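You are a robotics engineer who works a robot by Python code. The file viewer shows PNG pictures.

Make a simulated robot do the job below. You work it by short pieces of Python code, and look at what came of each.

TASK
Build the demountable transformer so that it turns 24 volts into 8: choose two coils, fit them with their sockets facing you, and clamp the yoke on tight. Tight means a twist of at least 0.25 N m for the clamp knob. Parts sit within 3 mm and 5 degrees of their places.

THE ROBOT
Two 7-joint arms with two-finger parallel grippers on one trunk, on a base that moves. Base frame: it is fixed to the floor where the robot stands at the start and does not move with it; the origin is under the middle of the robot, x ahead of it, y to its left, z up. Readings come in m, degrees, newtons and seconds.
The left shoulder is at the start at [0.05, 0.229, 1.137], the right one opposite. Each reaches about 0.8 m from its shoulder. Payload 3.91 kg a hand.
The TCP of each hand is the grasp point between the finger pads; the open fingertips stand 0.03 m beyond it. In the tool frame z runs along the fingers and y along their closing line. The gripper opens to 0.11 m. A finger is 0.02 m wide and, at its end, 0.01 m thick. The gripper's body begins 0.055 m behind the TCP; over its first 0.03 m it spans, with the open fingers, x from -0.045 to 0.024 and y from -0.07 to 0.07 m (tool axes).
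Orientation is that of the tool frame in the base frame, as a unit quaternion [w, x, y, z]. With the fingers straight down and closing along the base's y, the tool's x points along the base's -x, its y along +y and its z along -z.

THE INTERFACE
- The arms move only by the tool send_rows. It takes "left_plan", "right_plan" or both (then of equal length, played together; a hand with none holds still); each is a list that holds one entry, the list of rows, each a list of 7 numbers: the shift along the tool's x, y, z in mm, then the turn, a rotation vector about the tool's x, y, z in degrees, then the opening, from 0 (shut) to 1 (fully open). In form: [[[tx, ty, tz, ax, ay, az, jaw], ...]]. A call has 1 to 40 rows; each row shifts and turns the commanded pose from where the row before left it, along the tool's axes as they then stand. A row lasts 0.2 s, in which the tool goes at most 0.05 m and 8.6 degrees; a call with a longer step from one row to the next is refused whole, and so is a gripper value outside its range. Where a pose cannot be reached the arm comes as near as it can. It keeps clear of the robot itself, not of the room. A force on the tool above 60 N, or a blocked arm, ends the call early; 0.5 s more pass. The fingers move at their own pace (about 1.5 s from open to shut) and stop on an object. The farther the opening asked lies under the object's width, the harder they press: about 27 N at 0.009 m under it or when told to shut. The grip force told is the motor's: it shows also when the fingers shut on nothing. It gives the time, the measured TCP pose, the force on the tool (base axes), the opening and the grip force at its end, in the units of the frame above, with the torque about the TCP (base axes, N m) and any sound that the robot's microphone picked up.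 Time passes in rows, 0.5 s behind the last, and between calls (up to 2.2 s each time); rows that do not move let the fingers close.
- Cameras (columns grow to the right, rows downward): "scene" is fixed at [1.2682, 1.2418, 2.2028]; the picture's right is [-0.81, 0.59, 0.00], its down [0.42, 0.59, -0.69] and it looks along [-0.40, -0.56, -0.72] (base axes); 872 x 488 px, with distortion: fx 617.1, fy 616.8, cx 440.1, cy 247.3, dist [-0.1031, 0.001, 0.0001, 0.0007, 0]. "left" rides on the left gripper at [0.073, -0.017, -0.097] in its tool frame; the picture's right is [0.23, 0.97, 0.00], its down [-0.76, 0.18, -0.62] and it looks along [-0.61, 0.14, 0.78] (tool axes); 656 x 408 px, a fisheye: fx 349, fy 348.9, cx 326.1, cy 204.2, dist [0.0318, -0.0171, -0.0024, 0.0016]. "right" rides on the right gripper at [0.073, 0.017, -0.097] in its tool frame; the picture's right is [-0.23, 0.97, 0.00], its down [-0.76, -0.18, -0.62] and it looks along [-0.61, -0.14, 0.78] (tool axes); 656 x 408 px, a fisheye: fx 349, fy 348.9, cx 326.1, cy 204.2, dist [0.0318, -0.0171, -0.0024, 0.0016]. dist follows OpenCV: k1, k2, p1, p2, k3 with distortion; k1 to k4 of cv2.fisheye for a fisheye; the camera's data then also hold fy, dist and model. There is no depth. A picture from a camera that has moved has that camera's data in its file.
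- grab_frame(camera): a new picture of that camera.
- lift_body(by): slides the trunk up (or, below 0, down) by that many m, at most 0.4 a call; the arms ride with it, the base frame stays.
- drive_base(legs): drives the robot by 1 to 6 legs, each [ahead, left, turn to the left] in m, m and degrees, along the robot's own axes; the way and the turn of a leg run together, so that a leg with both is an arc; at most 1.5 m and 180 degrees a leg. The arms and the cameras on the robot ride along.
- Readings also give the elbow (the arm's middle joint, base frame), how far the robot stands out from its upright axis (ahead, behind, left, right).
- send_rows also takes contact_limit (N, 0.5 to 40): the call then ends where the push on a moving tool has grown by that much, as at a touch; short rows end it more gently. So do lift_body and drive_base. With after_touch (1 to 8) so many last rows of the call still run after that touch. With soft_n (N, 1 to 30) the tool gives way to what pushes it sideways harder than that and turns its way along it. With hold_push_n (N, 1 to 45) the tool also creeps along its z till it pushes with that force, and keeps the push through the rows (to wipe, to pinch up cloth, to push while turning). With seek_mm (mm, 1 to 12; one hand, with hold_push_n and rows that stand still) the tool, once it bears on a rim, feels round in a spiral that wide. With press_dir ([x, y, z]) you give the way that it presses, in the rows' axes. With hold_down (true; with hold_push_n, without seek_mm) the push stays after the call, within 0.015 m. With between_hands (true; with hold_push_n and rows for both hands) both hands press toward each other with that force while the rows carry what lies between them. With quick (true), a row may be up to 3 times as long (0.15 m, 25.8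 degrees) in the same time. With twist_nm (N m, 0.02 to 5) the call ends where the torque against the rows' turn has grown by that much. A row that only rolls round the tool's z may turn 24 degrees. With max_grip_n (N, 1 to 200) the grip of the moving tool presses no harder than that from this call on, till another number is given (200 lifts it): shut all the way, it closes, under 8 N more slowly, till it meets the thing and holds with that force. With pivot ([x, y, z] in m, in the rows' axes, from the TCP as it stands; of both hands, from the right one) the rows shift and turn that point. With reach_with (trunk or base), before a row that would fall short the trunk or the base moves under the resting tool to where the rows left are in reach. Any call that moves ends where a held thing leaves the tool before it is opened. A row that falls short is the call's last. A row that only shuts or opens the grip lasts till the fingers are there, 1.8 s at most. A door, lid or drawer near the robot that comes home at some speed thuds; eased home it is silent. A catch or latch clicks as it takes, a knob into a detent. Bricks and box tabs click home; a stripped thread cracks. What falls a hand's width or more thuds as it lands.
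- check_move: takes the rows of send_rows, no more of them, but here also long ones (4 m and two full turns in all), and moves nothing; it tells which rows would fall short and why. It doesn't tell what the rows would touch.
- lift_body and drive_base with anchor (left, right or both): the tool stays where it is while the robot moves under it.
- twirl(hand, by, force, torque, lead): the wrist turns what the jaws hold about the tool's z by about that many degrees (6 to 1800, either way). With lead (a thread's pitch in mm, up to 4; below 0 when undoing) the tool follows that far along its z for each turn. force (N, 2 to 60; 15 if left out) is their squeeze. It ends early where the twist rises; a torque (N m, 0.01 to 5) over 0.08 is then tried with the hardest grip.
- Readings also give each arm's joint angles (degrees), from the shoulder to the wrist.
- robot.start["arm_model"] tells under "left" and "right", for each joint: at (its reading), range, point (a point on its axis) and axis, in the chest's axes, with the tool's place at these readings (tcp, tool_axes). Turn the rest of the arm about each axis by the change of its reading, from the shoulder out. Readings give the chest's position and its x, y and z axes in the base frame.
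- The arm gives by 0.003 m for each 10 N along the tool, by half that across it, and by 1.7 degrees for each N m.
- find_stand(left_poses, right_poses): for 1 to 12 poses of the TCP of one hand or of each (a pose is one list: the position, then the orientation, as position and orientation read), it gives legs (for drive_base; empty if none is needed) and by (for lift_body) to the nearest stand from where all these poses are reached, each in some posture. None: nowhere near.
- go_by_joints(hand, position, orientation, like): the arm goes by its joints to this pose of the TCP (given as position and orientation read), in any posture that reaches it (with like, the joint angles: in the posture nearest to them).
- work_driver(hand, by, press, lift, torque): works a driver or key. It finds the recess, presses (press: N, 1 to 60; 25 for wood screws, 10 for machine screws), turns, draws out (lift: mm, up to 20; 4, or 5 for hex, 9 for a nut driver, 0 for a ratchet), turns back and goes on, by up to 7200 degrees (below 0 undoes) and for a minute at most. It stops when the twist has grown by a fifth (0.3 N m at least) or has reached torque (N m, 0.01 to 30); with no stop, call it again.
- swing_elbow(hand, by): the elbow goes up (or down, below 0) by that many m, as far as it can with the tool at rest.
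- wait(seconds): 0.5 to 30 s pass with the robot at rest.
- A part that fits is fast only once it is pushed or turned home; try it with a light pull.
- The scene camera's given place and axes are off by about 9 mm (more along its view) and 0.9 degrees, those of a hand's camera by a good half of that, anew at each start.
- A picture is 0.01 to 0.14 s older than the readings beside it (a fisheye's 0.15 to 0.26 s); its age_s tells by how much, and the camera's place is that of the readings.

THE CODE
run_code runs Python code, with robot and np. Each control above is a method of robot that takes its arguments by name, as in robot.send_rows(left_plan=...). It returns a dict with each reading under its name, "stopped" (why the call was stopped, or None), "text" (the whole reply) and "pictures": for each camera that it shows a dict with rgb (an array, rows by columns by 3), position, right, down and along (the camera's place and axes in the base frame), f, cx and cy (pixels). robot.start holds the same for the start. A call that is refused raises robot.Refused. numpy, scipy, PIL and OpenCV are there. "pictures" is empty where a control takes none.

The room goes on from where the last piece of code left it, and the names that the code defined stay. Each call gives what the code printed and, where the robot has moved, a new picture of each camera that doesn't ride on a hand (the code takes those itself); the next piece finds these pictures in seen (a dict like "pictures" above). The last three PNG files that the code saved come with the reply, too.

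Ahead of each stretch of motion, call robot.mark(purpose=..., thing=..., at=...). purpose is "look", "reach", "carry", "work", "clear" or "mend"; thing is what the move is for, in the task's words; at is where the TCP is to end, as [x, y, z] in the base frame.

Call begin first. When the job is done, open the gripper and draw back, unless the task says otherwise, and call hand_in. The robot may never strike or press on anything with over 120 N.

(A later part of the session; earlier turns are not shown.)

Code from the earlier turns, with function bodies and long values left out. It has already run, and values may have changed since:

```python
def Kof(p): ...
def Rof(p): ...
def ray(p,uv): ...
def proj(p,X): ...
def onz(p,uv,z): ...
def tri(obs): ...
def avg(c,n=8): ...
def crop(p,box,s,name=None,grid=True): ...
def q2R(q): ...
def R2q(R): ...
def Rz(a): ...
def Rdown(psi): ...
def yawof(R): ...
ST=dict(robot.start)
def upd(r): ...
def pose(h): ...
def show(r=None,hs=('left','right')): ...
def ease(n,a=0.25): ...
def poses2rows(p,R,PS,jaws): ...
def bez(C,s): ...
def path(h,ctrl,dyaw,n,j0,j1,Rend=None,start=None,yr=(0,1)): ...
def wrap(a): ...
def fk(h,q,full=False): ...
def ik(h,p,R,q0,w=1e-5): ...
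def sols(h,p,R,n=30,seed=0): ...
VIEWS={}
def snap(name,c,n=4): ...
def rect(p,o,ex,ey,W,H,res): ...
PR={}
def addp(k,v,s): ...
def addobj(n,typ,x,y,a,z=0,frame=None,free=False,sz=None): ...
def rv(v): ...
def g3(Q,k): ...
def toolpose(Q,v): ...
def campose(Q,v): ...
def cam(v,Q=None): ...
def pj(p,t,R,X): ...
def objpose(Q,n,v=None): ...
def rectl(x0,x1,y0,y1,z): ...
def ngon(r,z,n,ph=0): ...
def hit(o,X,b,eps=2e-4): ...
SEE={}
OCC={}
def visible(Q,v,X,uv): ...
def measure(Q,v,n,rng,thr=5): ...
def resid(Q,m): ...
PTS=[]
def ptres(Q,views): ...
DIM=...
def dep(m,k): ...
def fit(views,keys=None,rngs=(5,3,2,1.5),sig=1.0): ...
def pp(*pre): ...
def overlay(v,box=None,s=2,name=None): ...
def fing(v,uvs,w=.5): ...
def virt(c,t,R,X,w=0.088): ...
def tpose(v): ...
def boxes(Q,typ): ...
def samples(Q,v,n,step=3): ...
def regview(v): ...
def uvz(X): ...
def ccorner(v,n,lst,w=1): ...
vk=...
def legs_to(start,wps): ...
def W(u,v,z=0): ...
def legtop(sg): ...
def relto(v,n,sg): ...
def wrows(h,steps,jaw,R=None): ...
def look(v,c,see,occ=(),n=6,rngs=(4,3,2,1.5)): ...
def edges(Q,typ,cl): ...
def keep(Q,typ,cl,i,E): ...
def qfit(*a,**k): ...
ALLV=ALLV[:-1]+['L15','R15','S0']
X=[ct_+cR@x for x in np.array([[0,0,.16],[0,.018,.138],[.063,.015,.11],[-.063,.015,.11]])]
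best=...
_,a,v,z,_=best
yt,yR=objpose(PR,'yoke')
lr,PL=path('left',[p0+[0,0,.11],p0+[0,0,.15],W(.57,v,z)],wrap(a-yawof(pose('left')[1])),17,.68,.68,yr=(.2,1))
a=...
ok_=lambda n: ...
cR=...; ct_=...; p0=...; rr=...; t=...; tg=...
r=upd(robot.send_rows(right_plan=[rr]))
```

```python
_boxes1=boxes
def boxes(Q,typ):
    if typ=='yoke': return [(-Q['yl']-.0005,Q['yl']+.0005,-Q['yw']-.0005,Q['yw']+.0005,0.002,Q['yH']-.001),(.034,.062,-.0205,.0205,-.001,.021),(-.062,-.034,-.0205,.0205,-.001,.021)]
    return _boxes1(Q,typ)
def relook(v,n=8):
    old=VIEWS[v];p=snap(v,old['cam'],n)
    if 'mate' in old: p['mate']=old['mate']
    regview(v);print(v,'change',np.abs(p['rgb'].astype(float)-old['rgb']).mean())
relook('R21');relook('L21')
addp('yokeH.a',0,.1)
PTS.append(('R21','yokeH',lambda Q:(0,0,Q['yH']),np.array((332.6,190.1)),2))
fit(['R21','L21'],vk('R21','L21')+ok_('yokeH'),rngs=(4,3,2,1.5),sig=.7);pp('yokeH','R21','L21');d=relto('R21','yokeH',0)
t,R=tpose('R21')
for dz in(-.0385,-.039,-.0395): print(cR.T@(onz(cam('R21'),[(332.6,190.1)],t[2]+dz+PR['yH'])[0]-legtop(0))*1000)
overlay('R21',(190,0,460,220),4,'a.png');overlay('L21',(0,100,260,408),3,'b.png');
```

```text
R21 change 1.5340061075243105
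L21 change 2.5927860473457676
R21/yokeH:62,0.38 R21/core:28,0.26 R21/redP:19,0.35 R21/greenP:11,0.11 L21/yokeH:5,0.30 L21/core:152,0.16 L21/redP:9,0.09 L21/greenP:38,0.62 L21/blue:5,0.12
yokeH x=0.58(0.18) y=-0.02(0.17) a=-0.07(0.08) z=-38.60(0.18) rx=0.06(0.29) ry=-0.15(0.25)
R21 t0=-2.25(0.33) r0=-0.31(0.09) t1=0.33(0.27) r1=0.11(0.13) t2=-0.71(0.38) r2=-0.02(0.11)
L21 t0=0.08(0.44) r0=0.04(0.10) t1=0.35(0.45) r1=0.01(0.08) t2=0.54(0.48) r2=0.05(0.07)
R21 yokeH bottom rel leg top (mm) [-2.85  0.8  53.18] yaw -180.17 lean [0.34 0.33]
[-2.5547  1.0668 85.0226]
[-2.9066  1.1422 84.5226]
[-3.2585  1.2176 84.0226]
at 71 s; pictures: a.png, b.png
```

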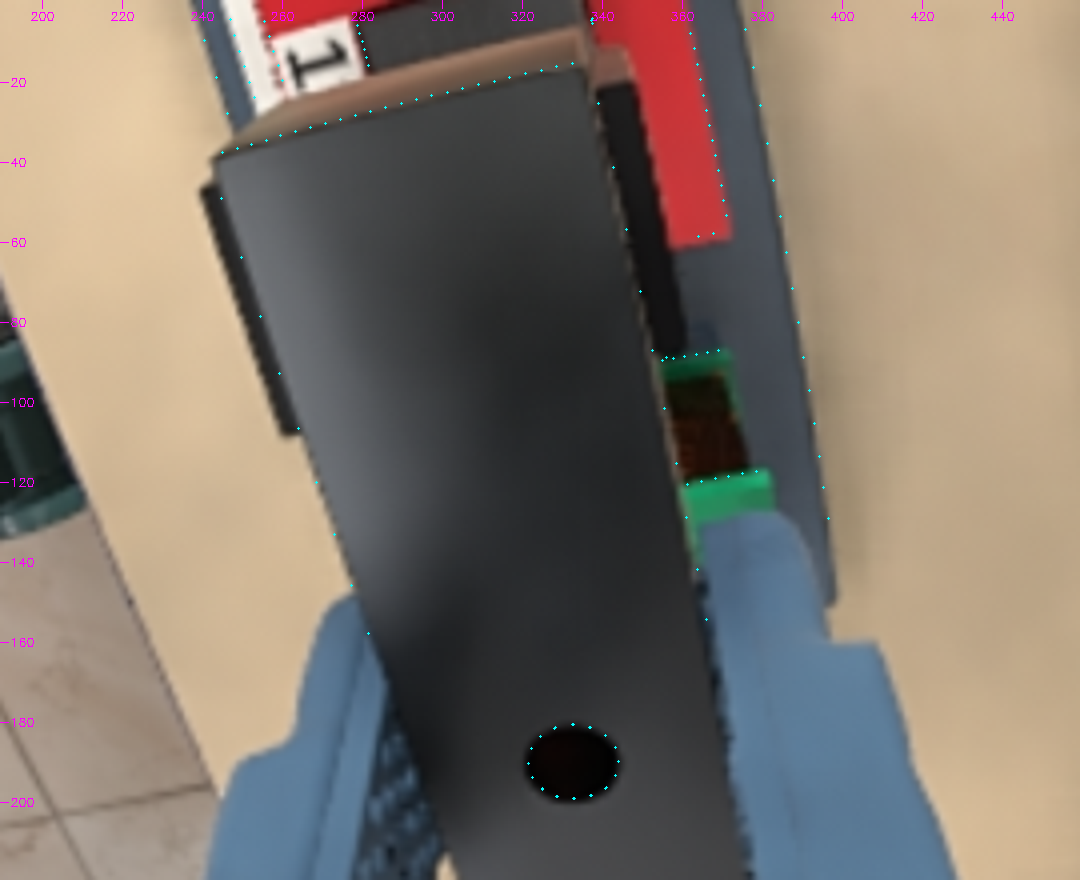

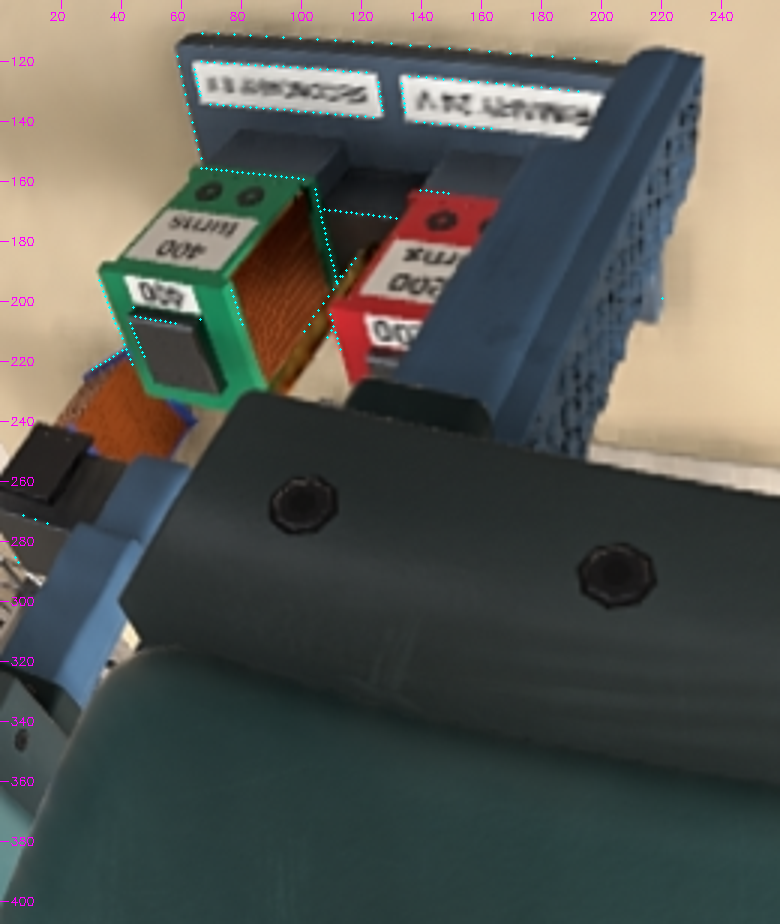

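```python
for n,sg in[('redP',1),('greenP',-1)]:
    a=legtop(sg);addp(n+'.x',a[0],.0004);addp(n+'.y',a[1],.0004);addp(n+'.z',PR['lz']-.0677,.0003)
SEE['L18']=['greenH','core','redP'];SEE['L16']=['greenH','core','redP'];SEE['R20']=['yokeH','blue','core','greenP'];OCC['R20']=['redP'];SEE['L21']=['core','redP','greenP']
ALLV=ALLV[:-1]+['L16','L18','R20','L21','R21','S0'];qfit(ALLV,rngs=(2.5,2,1.5),sig=.7)
pp('dims','yokeH','core','left','right','R21');d=relto('R21','yokeH',0);relto('R21','redP',1);relto('R21','greenP',-1);relto('L18','greenH',-1);relto('R14','redH',1)
overlay('R21',(190,0,460,220),4,'a.png');
```

```text
dims zt=797.52(0.52) ca=27.94(0.04) cf=27.93(0.05) cb=27.75(0.04) ch=15.20(0.04) cH=63.72(0.12) ct=4.91(0.08) s=47.88(0.08) lw=14.96(0.03) lz=110.76(0.17) bx=98.86(0.16) by0=44.45(0.09) by1=61.31(0.10) bh=11.64(0.22) ez=41.63(0.20) ex=25.70(0.11) ey=26.74(0.11) sr=3.82(0.03) sz=155.49(0.24) yl=62.56(0.10) yw=14.94(0.04) yH=31.82(0.21) yh=4.50(0.05) kr=18.68(0.08) kH=19.54(0.20) kh=3.90(0.07) TW=750.00(20.00) TD=605.60(0.71) fx=9.51(0.21) fz=30.68(0.55) gx=23.31(0.51) gy1=45.66(0.52) gy2=24.98(0.26) gz1=-62.22(0.66) gz2=-62.36(0.61) gx2=23.15(0.61) kd=0.71(0.07) lx0=4.83(0.11) lx1=90.92(0.17) ly0=36.65(0.07) ly1=54.92(0.08) st=3.82(0.05)
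yokeH x=0.62(0.27) y=0.03(0.22) a=-0.10(0.08) z=-38.88(0.45) rx=0.15(0.29) ry=-0.26(0.25)
core x=709.44(0.18) y=415.52(0.18) a=15.72(0.05)
left t0=1.07(0.21) r0=-0.34(0.05) t1=1.36(0.19) r1=0.08(0.05) t2=-0.96(0.52) r2=-0.14(0.06)
right t0=1.90(0.21) r0=0.66(0.05) t1=-0.44(0.18) r1=0.69(0.05) t2=-4.09(0.50) r2=0.01(0.05)
R21 t0=-1.65(0.41) r0=-0.12(0.10) t1=-0.08(0.34) r1=0.11(0.13) t2=-0.92(0.49) r2=-0.11(0.11)
R21 yokeH bottom rel leg top (mm) [-2.21  0.12 53.02] yaw -180.3 lean [0.41 0.24]
R21 redP bottom rel leg top (mm) [  0.3   -0.52 -68.34] yaw 90.02 lean [0. 0.]
R21 greenP bottom rel leg top (mm) [  0.56   0.05 -68.68] yaw 90.08 lean [0. 0.]
L18 greenH bottom rel leg top (mm) [  0.72   0.26 -67.77] yaw 89.91 lean [-0.09  0.06]
R14 redH bottom rel leg top (mm) [  0.19  -0.63 -68.15] yaw 89.9 lean [0.06 0.28]
at 71 s; pictures: a.png
```

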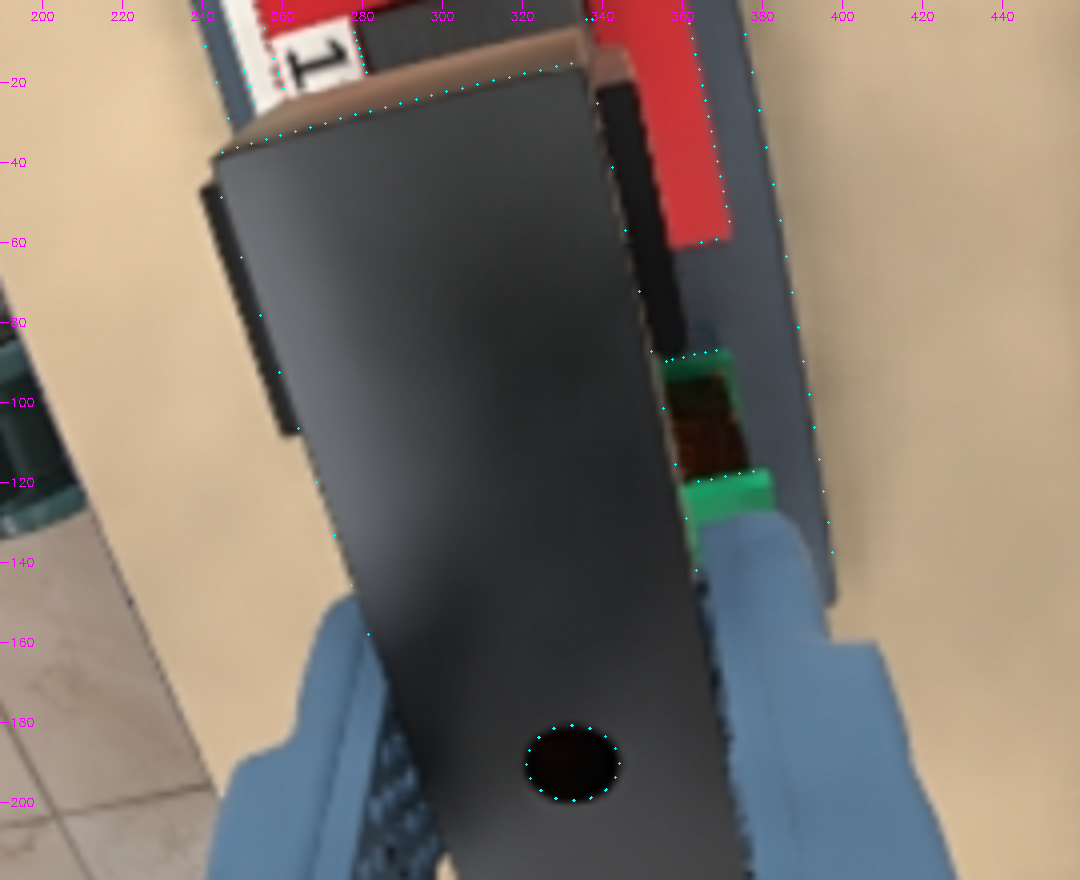

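```python
r=upd(robot.send_rows(right_plan=[wrows('right',[(1.2,-.15,-3.5,.15),(.7,-.05,-3.5,.1),(0,0,-2),(0,0,0)],0,tpose('R21')[1])],contact_limit=5));show(r,['right'])
look('R22','right',['yokeH','core','redP','greenP'],n=8);d=relto('R22','yokeH',0);overlay('R22',(190,0,460,220),4,'a.png');
```

```text
stopped: None t 71.9
right [0.7087 0.4171 0.9898] yaw -163.90 z [ 0.004   0.0006 -1.    ] F [-0.2, 0.1, -7.7] T [-0.01, -0.02, 0.0] w 0.0299 26.4 [107.4, 19.0, -105.4, 89.2, -73.2, 81.0, -21.8]
R22/yokeH:63,0.31 R22/core:34,0.22 R22/redP:24,0.15 R22/greenP:6,0.13
R22 t0=-0.29(0.34) r0=-0.04(0.10) t1=-0.65(0.26) r1=0.21(0.13) t2=-0.00(0.52) r2=-0.08(0.12)
R22 yokeH bottom rel leg top (mm) [-1.35  1.13 42.64] yaw -179.8 lean [0.24 0.17]
at 72 s; pictures: scene, a.png
```

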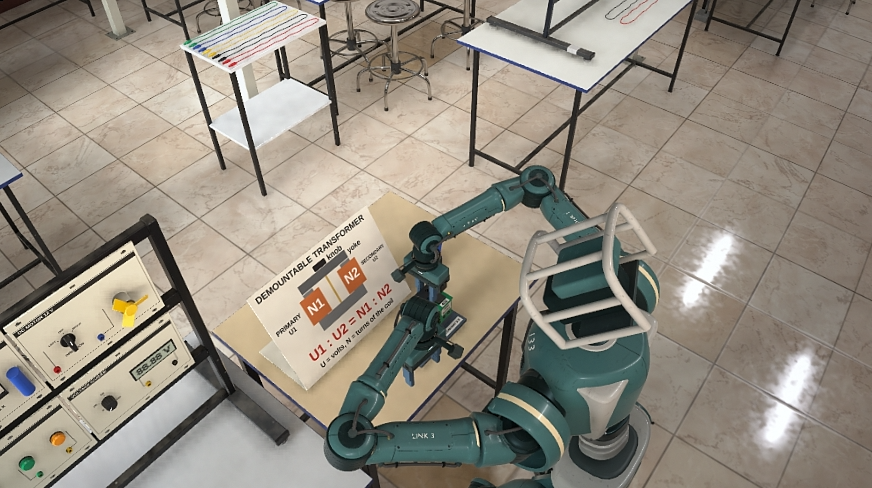

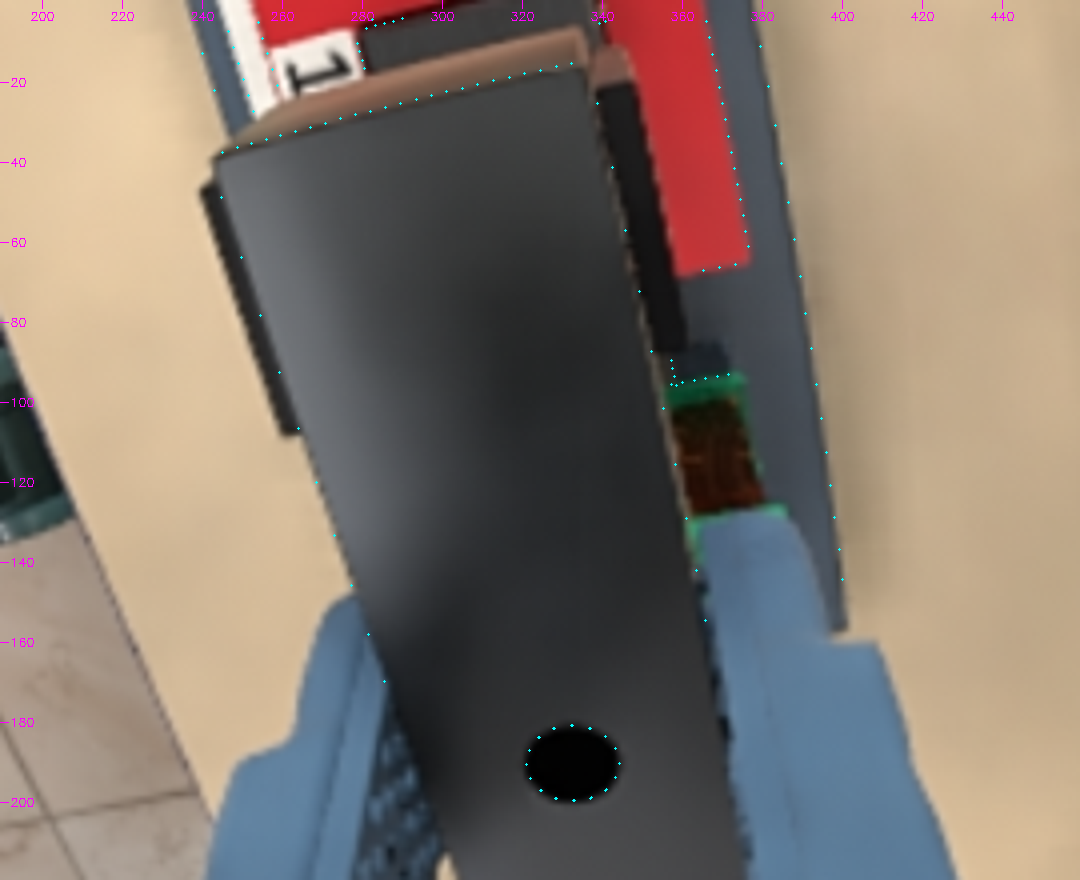

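```python
relook('R22');qfit(['R22'],vk('R22'),rngs=(3,2,1.5),sig=.7);d=relto('R22','yokeH',0)
steps=[(-d[0]*.9,-d[1]*.9,0,-.1),(0,0,-.5),(0,0,-1),(0,0,-1),(0,0,-1),(0,0,-1.5),(0,0,-3)]+[(0,0,-5)]*6+[(0,0,-3),(0,0,-2),(0,0,-1.5),(0,0,-1.5),(0,0,-1),(0,0,-1),(0,0,-1),(0,0,-1)]
print(np.sum(steps[1:],0))
r=upd(robot.send_rows(right_plan=[wrows('right',steps,0,tpose('R22')[1])],contact_limit=8));show(r,['right'])
look('R23','right',['yokeH','core','redP','greenP'],n=8);d=relto('R23','yokeH',0);overlay('R23',(190,0,460,270),4,'a.png');
snap('L23','left');crop(VIEWS['L23'],(0,130,200,330),5,'b.png');
```

```text
R22 change 2.167088862984218
R22 yokeH bottom rel leg top (mm) [-1.46  1.12 42.28] yaw -179.81 lean [0.28 0.16]
[  0.   0. -50.]
stopped: stopped in row 21 (right hand): the force on the tool changed by as much as was asked; the commanded pose now lies on the row's line, as far along as the tool got t 76.8
right [0.7113 0.4162 0.9453] yaw -164.02 z [ 0.004   0.0006 -1.    ] F [-0.7, 0.6, -4.9] T [-0.02, -0.02, -0.06] w 0.0299 27.2 [102.9, 18.3, -107.6, 89.1, -77.2, 76.9, -20.8]
R23/yokeH:58,0.37 R23/core:50,0.14 R23/redP:69,0.11 R23/greenP:14,0.36
R23 t0=-0.53(0.13) r0=-0.01(0.07) t1=-0.75(0.11) r1=0.13(0.12) t2=-1.05(0.23) r2=-0.01(0.09)
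R23 yokeH bottom rel leg top (mm) [ 0.7  -0.47 -2.91] yaw -179.84 lean [0.16 0.16]
at 77 s; pictures: scene, a.png, b.png
```

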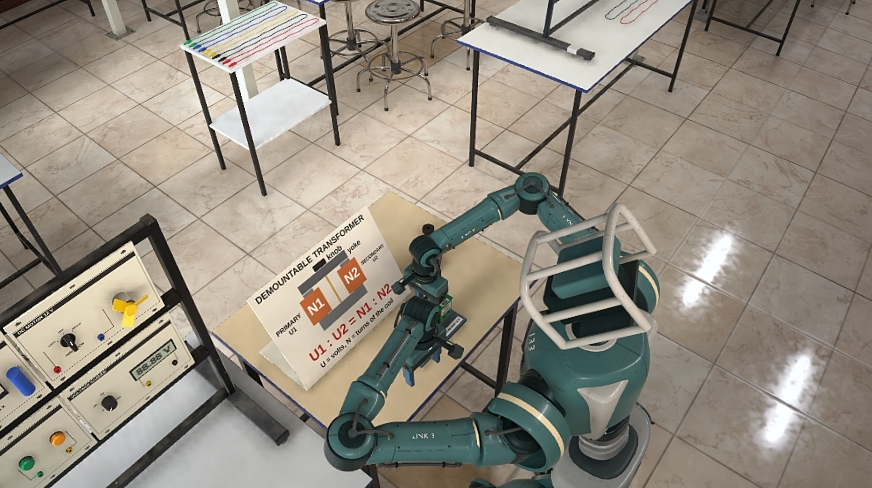

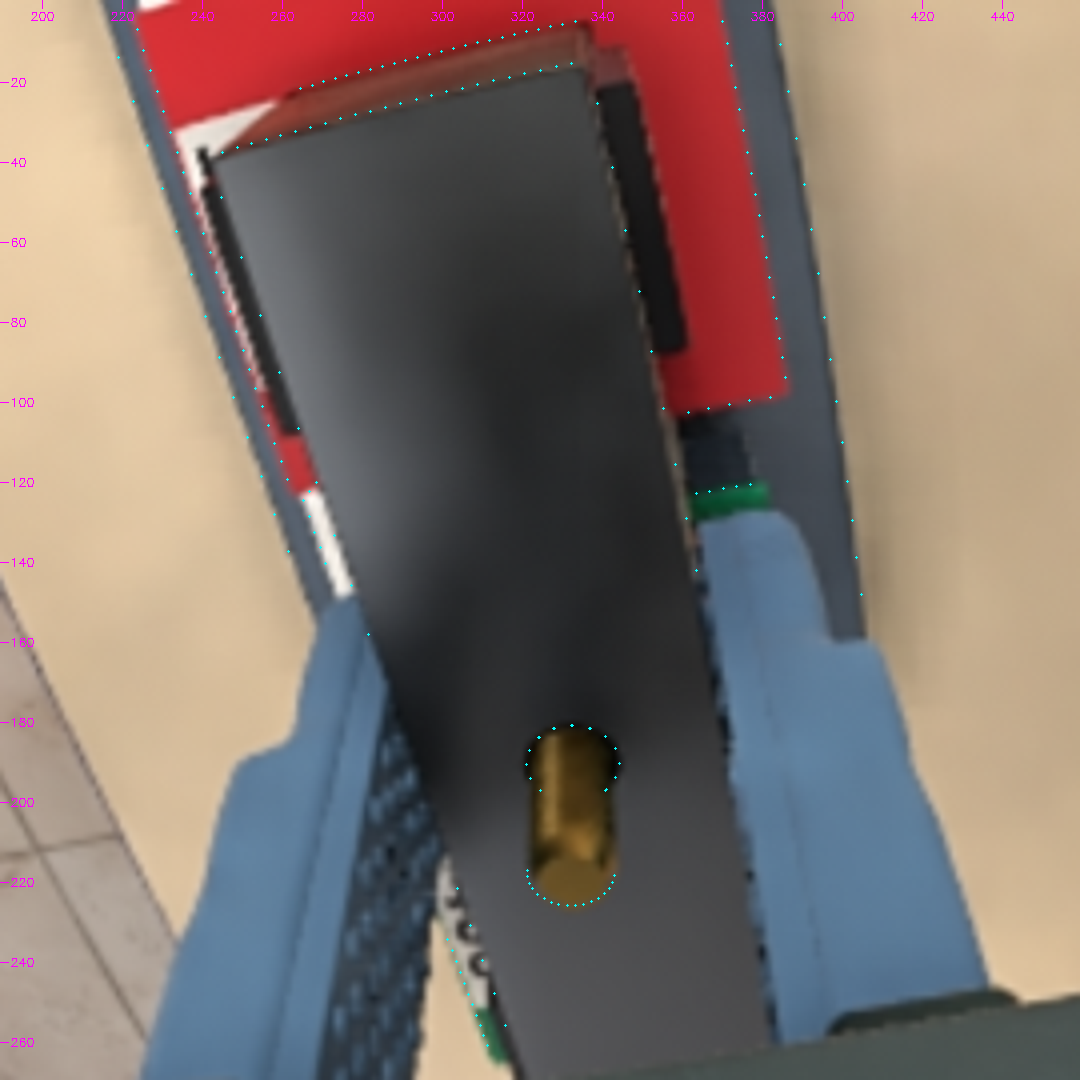

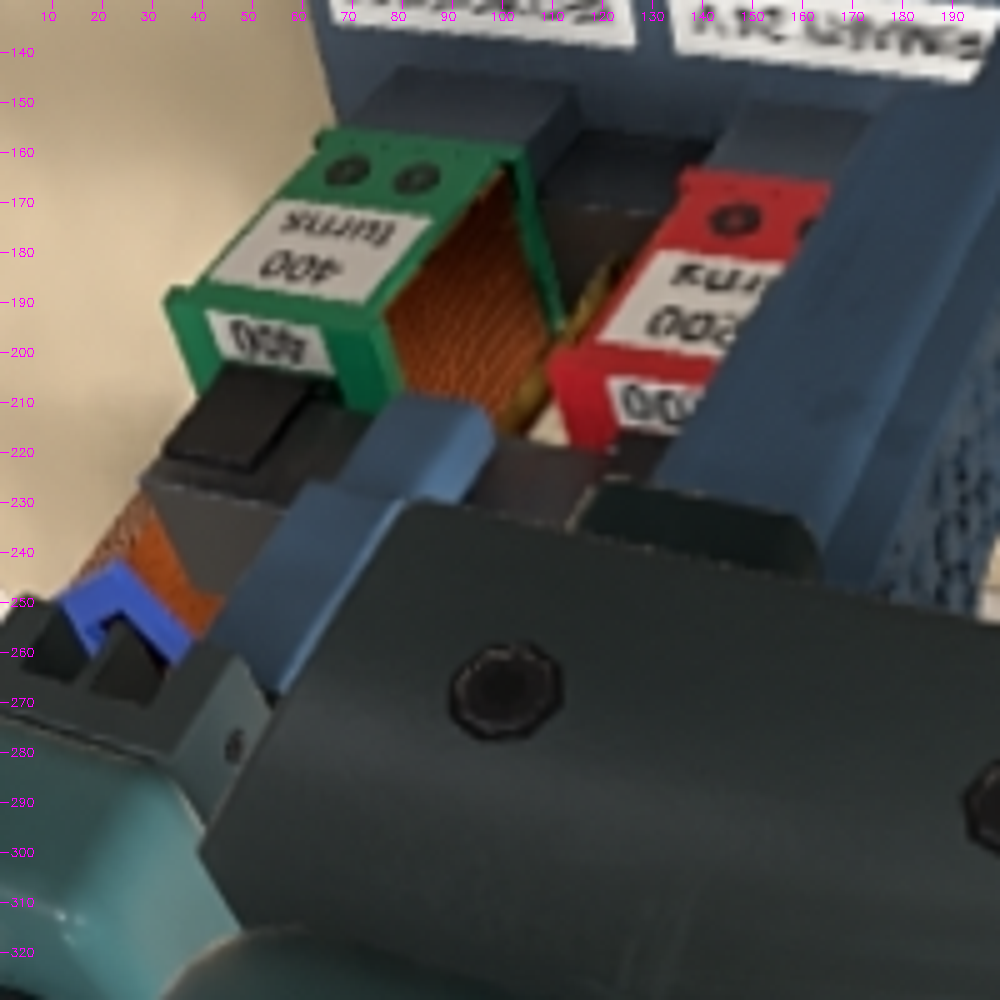

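```python
yt2,yR2=objpose(PR,'yokeH','R23')
robot.mark(purpose='clear',thing='yoke',at=list(ct_+[0,0,.21]))
r=upd(robot.send_rows(right_plan=[[[0,0,0,0,0,0,.5]]]));show(r,['right'])
kt,_=objpose(PR,'knob');hd=Rz(-72.3)[:,0];p0,_=pose('right');tg=np.r_[(kt-.11*hd)[:2],.935]
rr,PS=path('right',[p0+[0,0,.08],p0+[0,0,.10],tg+[.05,.03,.06],tg],9,12,.5,.6,yr=(.3,1))
print(np.linalg.norm(np.array(rr)[:,:3],axis=1).max());print(np.array([np.r_[uvz(p),yawof(R)] for p,R in PS]),PR['knob.a'])
t=robot.check_move(right_plan=[rr])['text'];print(t)
if t.startswith('every'):
    robot.mark(purpose='reach',thing='clamp knob',at=[kt[0],kt[1],.831])
    r=upd(robot.send_rows(right_plan=[rr]));show(r,['right'])
    r=upd(robot.drive_base(legs=[[.11,0,0]]));print(r['text'])
    addobj('yokeP','yoke',yt2[0],yt2[1],PR['core.a'],z=yt2[2]-PR['zt'],sz=.001)
    for k,s in[('x',.0007),('y',.0007),('a',.7)]: addp('yokeP.'+k,PR['yokeP.'+k],s)
    look('R24','right',['knob','blue','table'],rngs=(6,4,3,2,1.5));look('L24','left',['core','redP','greenP','yokeP'],rngs=(6,4,3,2,1.5))
    overlay('R24',None,2,'a.png');overlay('L24',(0,0,260,200),4,'b.png')
```

```text
stopped: None t 77.5
right [0.7117 0.4157 0.9451] yaw -164.02 z [ 0.004   0.0006 -1.    ] F [-0.6, -0.1, 0.0] T [-0.03, -0.01, 0.02] w 0.0551 0.1 [102.8, 18.2, -107.6, 88.9, -77.2, 76.8, -20.9]
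41.26714425678839
[[   0.3786    0.1278    0.9557 -164.0153]
 [   0.3758    0.1292    0.9842 -164.0153]
 [   0.3513    0.1407    1.0105 -164.0153]
 [   0.3143    0.1579    1.0154 -164.0153]
 [   0.277     0.1751    1.0124 -162.7532]
 [   0.2399    0.1921    1.0059 -161.4439]
 [   0.2032    0.2086    0.997  -160.1346]
 [   0.1668    0.2247    0.986  -158.8253]
 [   0.1309    0.2401    0.9728 -157.516 ]
 [   0.0975    0.2538    0.957  -156.2656]
 [   0.0744    0.2623    0.942  -155.3503]
 [   0.0669    0.2646    0.935  -155.0153]] 25.90749526022885
every row is in reach
stopped: None t 80.3
right [0.4474 0.1994 0.9349] yaw -155.04 z [-0.0059 -0.0013 -1.    ] F [0.4, 0.6, -0.6] T [-0.01, -0.01, 0.03] w 0.0638 0.1 [95.8, 37.9, -106.5, 51.6, -78.6, 83.0, -85.0]
time: 81.8
left_position: [0.8883, 0.5028, 1.0187]
left_orientation: [-0.001, 0.632, 0.775, -0.001]
left_contact_force: [-0.3, -0.8, -1.2]
left_ft_torque: [0.02, -0.01, -0.02]
left_gripper_width: 0.0746
left_grasp_force: 0.0
left_joint angles: [107.0, 47.7, -93.2, 128.4, 104.8, -90.1, 74.4]
left_elbow: [1.1498, 0.6524, 1.2017]
right_position: [0.4815, 0.0931, 0.9339]
right_orientation: [-0.001, 0.977, 0.214, -0.003]
right_contact_force: [0.2, -1.0, -1.0]
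right_ft_torque: [0.01, 0.04, -0.02]
right_gripper_width: 0.0638
right_grasp_force: 0.1
right_joint angles: [95.8, 37.9, -106.5, 51.8, -78.6, 82.9, -84.8]
right_elbow: [0.349, 0.3632, 1.1591]
trunk travel left (down, up): [-0.358, 0.145]
robot x, y, heading: [0.6393, 0.7759, -72.4]
stands out: [0.66, 0.295, 0.505, 0.47]
chest position: [0.6433, 0.7737, 1.1377]
chest axes: [[0.3023, -0.9532, -0.0003], [0.9532, 0.3023, 0.0], [0.0001, -0.0003, 1.0]]
R24/knob:65,0.28 R24/blue:30,0.17 R24/table:24,0.12
R24 t0=-0.16(0.28) r0=-0.01(0.12) t1=-0.24(0.28) r1=-0.02(0.12) t2=0.90(0.31) r2=0.14(0.09)
L24/core:196,0.17 L24/redP:85,0.23 L24/greenP:27,0.14 L24/yokeP:67,0.14
L24 t0=-0.69(0.26) r0=0.05(0.08) t1=-0.26(0.37) r1=-0.09(0.07) t2=0.57(0.32) r2=-0.16(0.07)
at 82 s; pictures: scene, a.png, b.png
```

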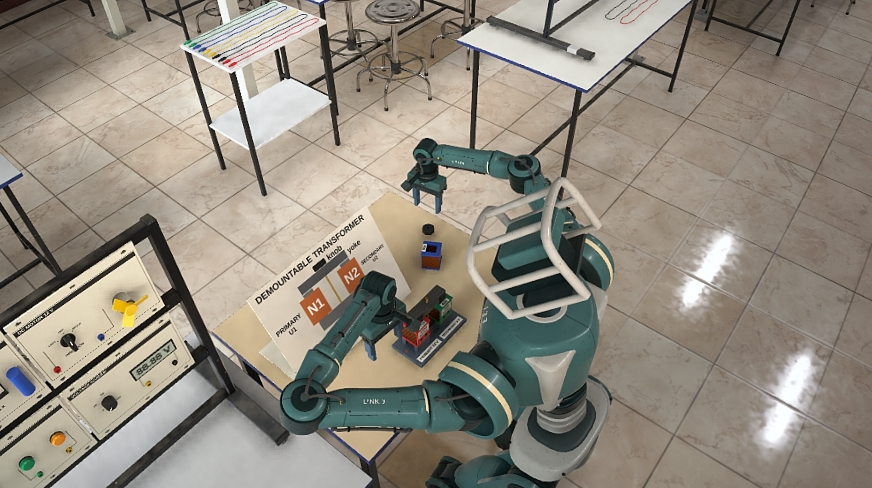

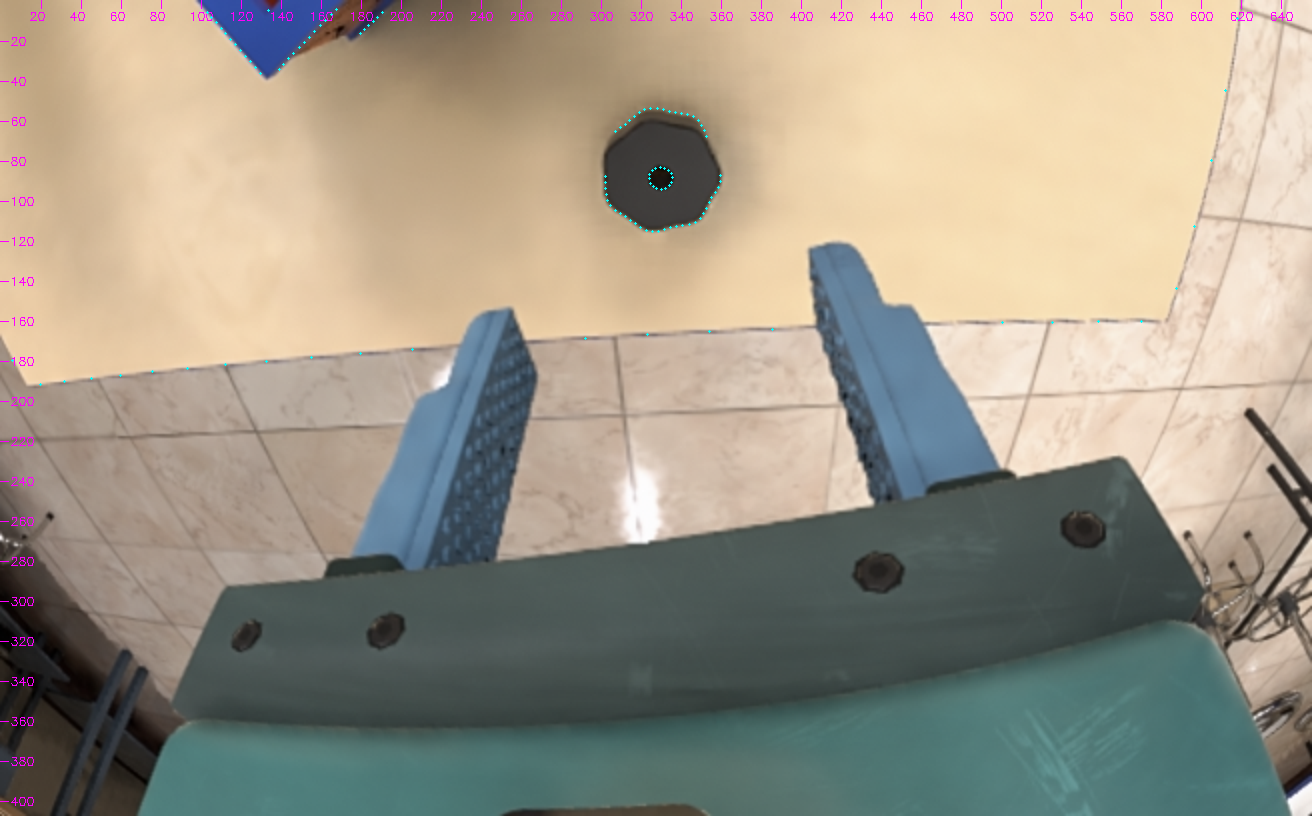

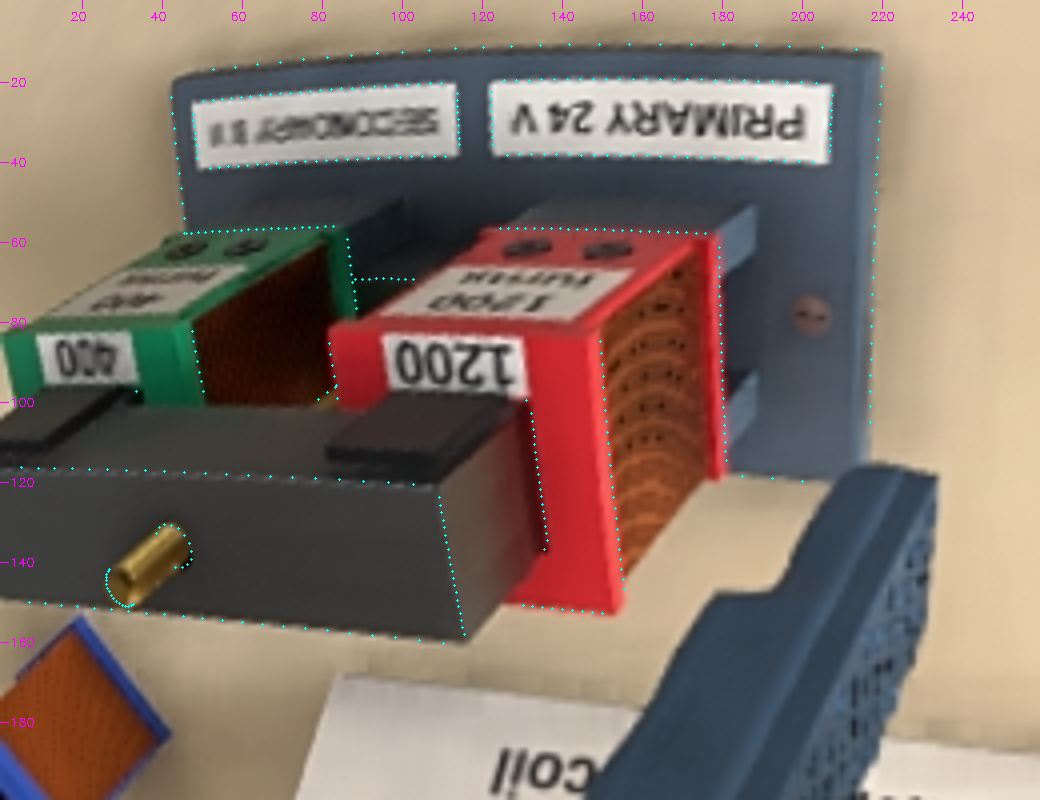

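```python
relook('R24');relook('L24')
ALLV=ALLV[:-1]+['R23','R24','L24','S0'];qfit(ALLV,rngs=(3,2,1.5),sig=.7);pp('dims','knob','yokeP','right');relto('L24','yokeP',0)
kt,_=objpose(PR,'knob');tg=kt+[0,0,.0365]
rr,_=path('right',[tg+[0,0,.07],tg+[0,0,.03],tg],0,8,.6,.55,Rend=Rdown(PR['knob.a']+180),start=tpose('R24'),yr=(0,.6))
t=robot.check_move(right_plan=[rr+[[0,0,5,0,0,0,.55]]])['text'];print(t)
if t.startswith('every'):
    r=upd(robot.send_rows(right_plan=[rr]));show(r,['right'])
    look('R25','right',['knob','blue','table'],rngs=(7,5,3,2,1.5));t,R=tpose('R25');print('knob in tool',R.T@(kt-t),yawof(R),R[:,2]);overlay('R25',None,2,'a.png')
```

```text
R24 change 2.0841864438864977
L24 change 3.1125408496732025
dims zt=797.63(0.51) ca=27.98(0.04) cf=27.97(0.05) cb=27.79(0.04) ch=15.22(0.03) cH=63.68(0.12) ct=4.90(0.08) s=47.84(0.08) lw=14.96(0.03) lz=110.80(0.16) bx=98.74(0.13) by0=44.41(0.08) by1=61.25(0.09) bh=11.85(0.20) ez=41.80(0.20) ex=25.69(0.11) ey=26.72(0.11) sr=3.82(0.03) sz=155.54(0.22) yl=62.57(0.10) yw=14.95(0.04) yH=31.84(0.21) yh=4.52(0.04) kr=18.64(0.07) kH=19.50(0.19) kh=3.94(0.06) TW=750.00(20.00) TD=605.69(0.69) fx=9.52(0.21) fz=30.64(0.55) gx=23.31(0.50) gy1=45.72(0.50) gy2=25.01(0.25) gz1=-62.24(0.65) gz2=-62.39(0.60) gx2=23.14(0.60) kd=0.71(0.06) lx0=4.81(0.10) lx1=90.82(0.15) ly0=36.61(0.07) ly1=54.87(0.07) st=3.78(0.05)
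knob x=481.92(0.21) y=94.83(0.20) a=25.90(0.71)
yokeP x=710.06(0.37) y=415.30(0.45) a=15.79(0.19) z=107.63(0.55)
right t0=1.93(0.20) r0=0.66(0.04) t1=-0.44(0.17) r1=0.68(0.05) t2=-4.13(0.49) r2=0.00(0.05)
L24 yokeP bottom rel leg top (mm) [ 0.5  -0.27 -3.17] yaw 0.1 lean [0. 0.]
every row is in reach
stopped: None t 83.9
right [0.4809 0.0932 0.8336] yaw -153.98 z [-0.0019 -0.0005 -1.    ] F [0.0, 0.3, -0.8] T [-0.03, 0.01, 0.04] w 0.0612 0.1 [84.6, 35.2, -106.3, 46.3, -79.7, 73.0, -88.2]
R25/knob:47,0.29 R25/blue:43,0.46 R25/table:11,0.20
R25 t0=1.29(0.14) r0=-0.07(0.12) t1=-0.48(0.13) r1=0.08(0.13) t2=1.07(0.15) r2=-0.10(0.13)
knob in tool [ 0.0008 -0.002   0.037 ] -154.08518363208597 [-0.0033 -0.0016 -1.    ]
at 84 s; pictures: scene, a.png
```

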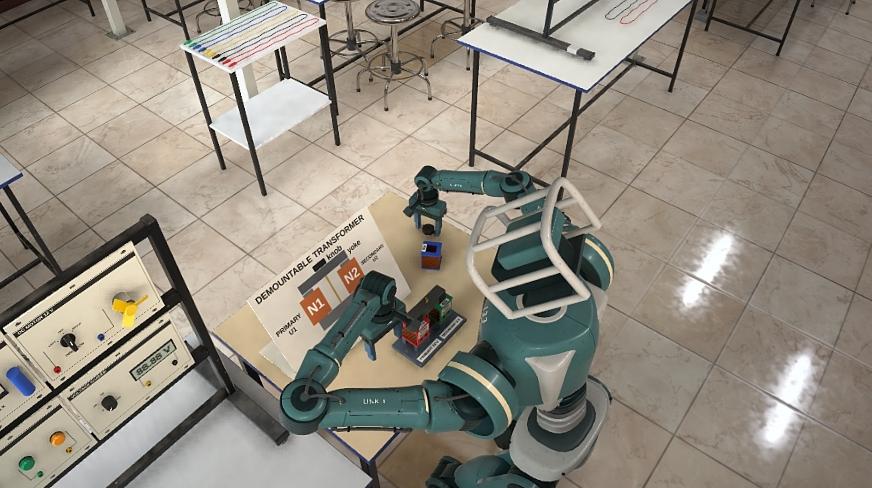

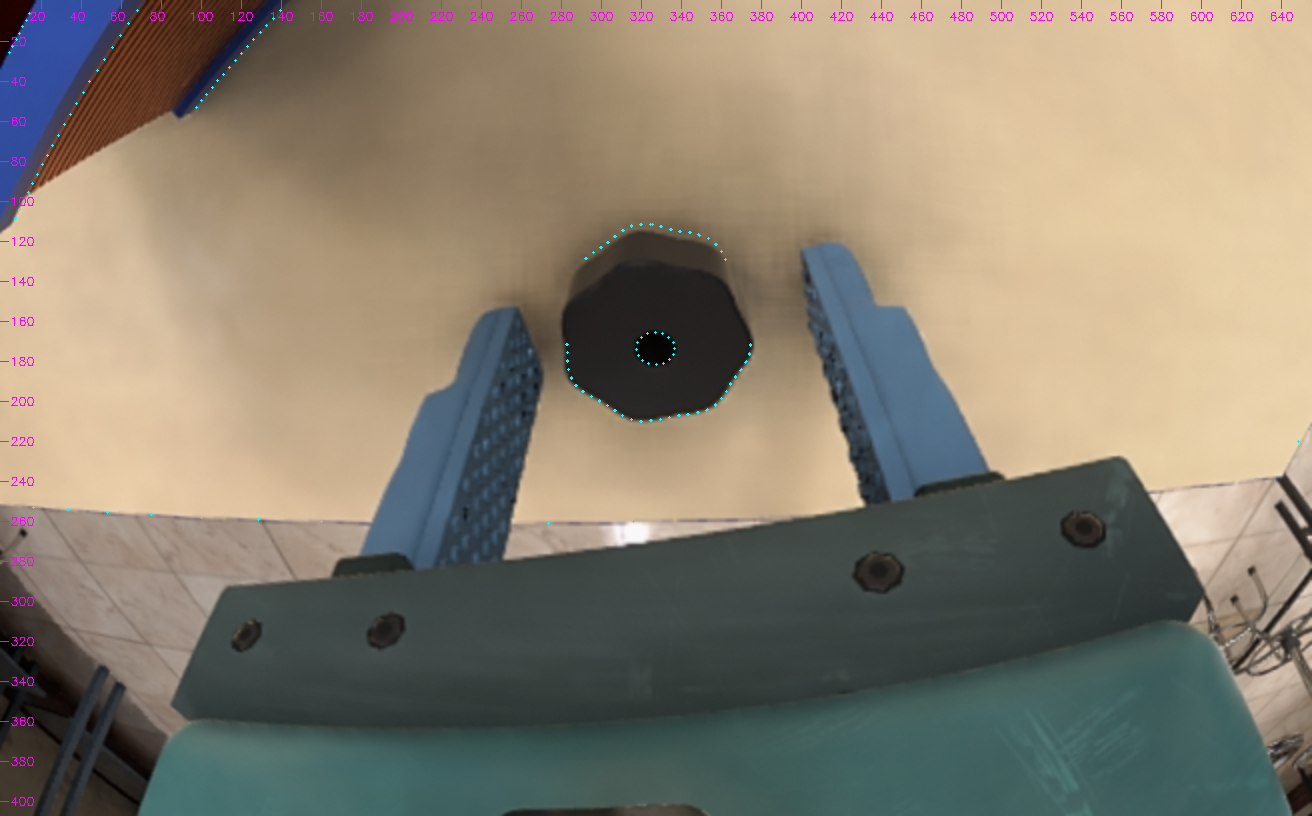

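```python
addp('kb',.005,.003);DIM['knob'].append('kb');_edges3=edges
def edges(Q,typ,cl):
    E=_edges3(Q,typ,cl)
    if typ=='knob': E[56:112,:,2]=Q['kb']
    return E
_boxes2=boxes
def boxes(Q,typ):
    B=_boxes2(Q,typ)
    return [b[:4]+(Q['kb'],)+b[5:] for b in B] if typ=='knob' else B
relook('R25');ALLV=ALLV[:-1]+['R25','S0'];qfit(['R25'],vk('R25'),rngs=(6,4,3));qfit(ALLV,rngs=(3,2,1.5),sig=.7);pp('dims','knob','right','R25')
kt,_=objpose(PR,'knob');t,R=tpose('R25');print('knob in tool',R.T@(kt-t),yawof(R),R[:,2]);overlay('R25',(230,80,440,240),5,'a.png');overlay('R6',(120,160,185,215),14,'b.png');
```

```text
R25 change 7.102731946437111
dims zt=797.72(0.51) ca=27.97(0.04) cf=27.96(0.05) cb=27.77(0.04) ch=15.20(0.03) cH=63.71(0.12) ct=4.88(0.08) s=47.83(0.08) lw=14.95(0.03) lz=110.78(0.16) bx=98.73(0.13) by0=44.40(0.08) by1=61.24(0.09) bh=11.85(0.20) ez=41.83(0.20) ex=25.70(0.11) ey=26.70(0.11) sr=3.82(0.03) sz=155.54(0.22) yl=62.55(0.10) yw=14.95(0.04) yH=31.84(0.21) yh=4.52(0.04) kr=18.78(0.06) kH=19.37(0.18) kh=3.95(0.05) TW=750.00(20.00) TD=605.49(0.68) fx=9.52(0.21) fz=30.62(0.55) gx=23.26(0.49) gy1=45.74(0.50) gy2=25.02(0.25) gz1=-62.22(0.65) gz2=-62.38(0.60) gx2=23.09(0.60) kd=0.72(0.04) lx0=4.81(0.10) lx1=90.80(0.15) ly0=36.60(0.07) ly1=54.86(0.07) st=3.77(0.05) kb=5.32(0.21)
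knob x=481.90(0.20) y=94.92(0.19) a=25.88(0.49)
right t0=1.87(0.19) r0=0.67(0.04) t1=-0.42(0.16) r1=0.70(0.05) t2=-4.12(0.49) r2=-0.00(0.05)
R25 t0=-0.28(0.25) r0=0.02(0.12) t1=-0.96(0.21) r1=0.02(0.13) t2=-1.02(0.24) r2=0.00(0.12)
knob in tool [ 0.0024 -0.0018  0.0349] -153.98047863496828 [-0.0023 -0.0002 -1.    ]
at 84 s; pictures: a.png, b.png
```

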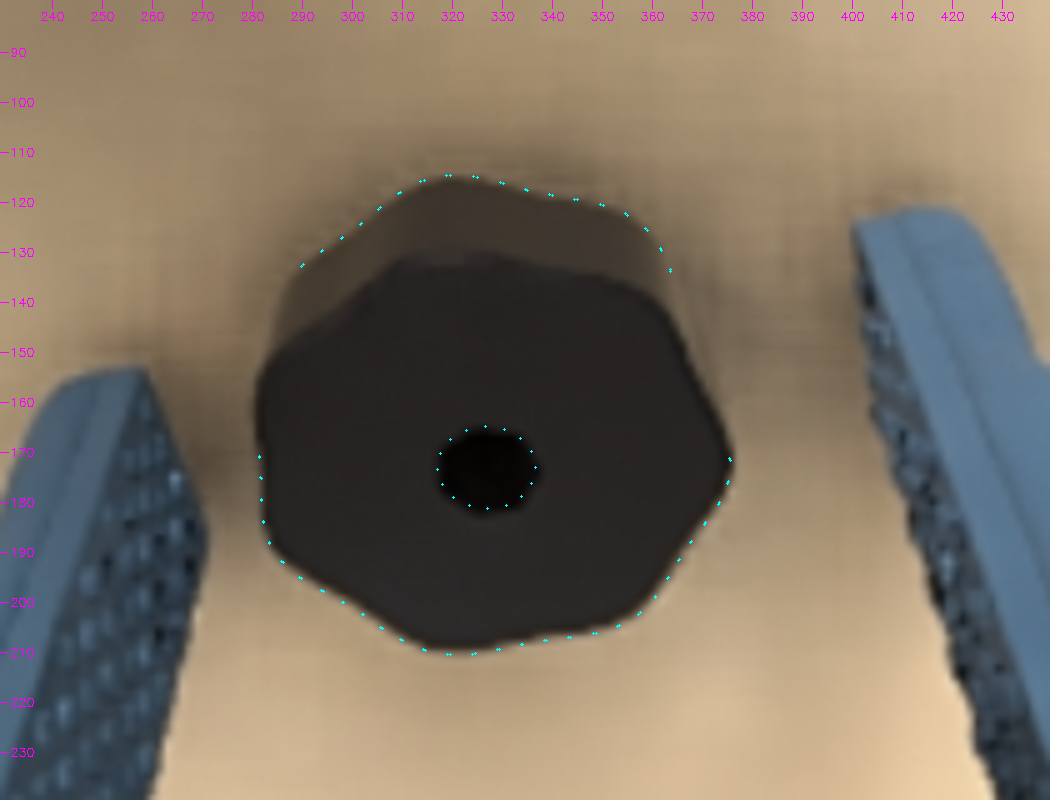

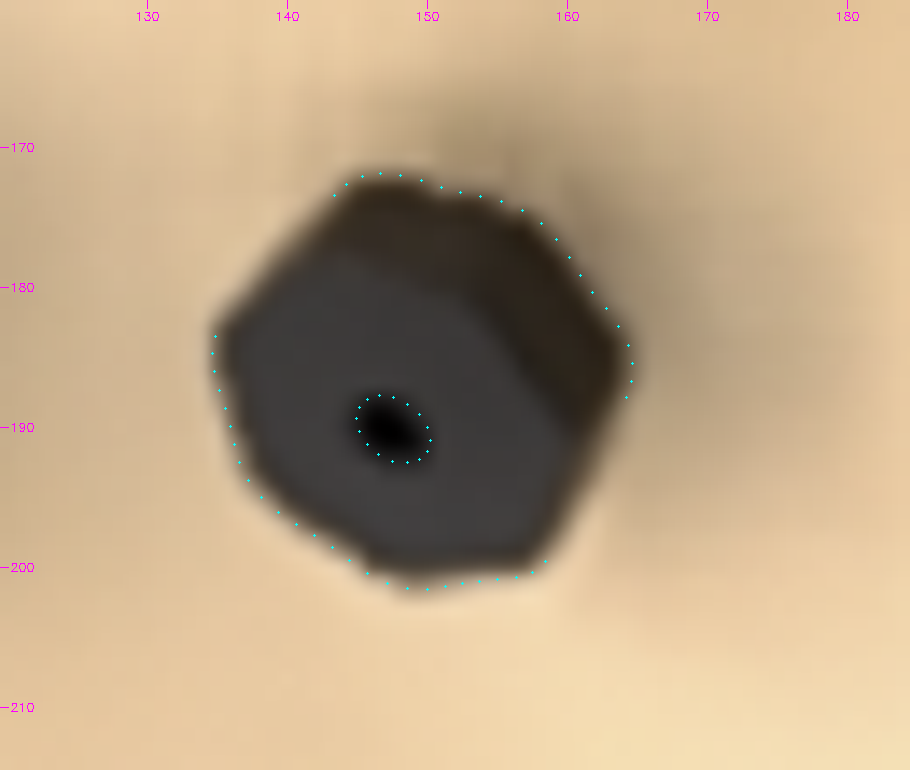

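```python
r=upd(robot.send_rows(right_plan=[[[2.3,-1.8,0.3,0,0,0,.44],[0,0,0,0,0,0,.44]]]))
look('R26','right',['knob','blue','table'],rngs=(7,5,3,2,1.5));t,R=tpose('R26');e=R.T@(kt-t)*1000;print('knob in tool',e)
rows=([[float(e[0]),float(e[1]),0,0,0,0,.40]] if abs(e[0])>.7 else [])+[[0,0,0,0,0,0,0]]
r=upd(robot.send_rows(right_plan=[rows]));show(r,['right'])
addobj('knobH','knob',0,0,180,z=-.0347,frame='right',free=True);addp('knobH.z',-.0347,.001)
for k in['rx','ry']: addp('knobH.'+k,0,.4)
snap('R27','right',8);regview('R27');SEE['R27']=['knobH','blue','table']
fit(['R27'],vk('R27')+ok_('knobH'),rngs=(6,4,3,2,1.5),sig=.7);pp('knobH','R27');print(tpose('R27')[0][2]-PR['zt']);overlay('R27',(230,80,440,240),5,'a.png');
```

```text
R26/knob:63,0.55 R26/blue:44,0.32 R26/table:10,0.06
R26 t0=0.47(0.13) r0=-0.06(0.12) t1=-0.76(0.13) r1=0.07(0.13) t2=-0.13(0.14) r2=-0.09(0.12)
knob in tool [-0.2533 -0.7904 36.1421]
stopped: None t 85.5
right [0.4823 0.097  0.8328] yaw -153.99 z [-0.0015 -0.0024 -1.    ] F [0.2, 0.2, 0.1] T [0.0, -0.02, -0.02] w 0.0377 26.6 [84.9, 35.8, -106.4, 48.1, -80.0, 72.8, -87.0]
R27/knobH:58,0.17 R27/blue:48,0.18 R27/table:9,0.17
knobH x=0.17(0.23) y=-0.07(0.12) a=180.00(0.95) z=-35.05(0.31) rx=0.07(0.37) ry=0.21(0.36)
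R27 t0=0.45(0.46) r0=-0.11(0.11) t1=-0.05(0.48) r1=0.11(0.12) t2=1.04(0.28) r2=-0.07(0.11)
0.036119099590595116
at 86 s; pictures: scene, a.png
```

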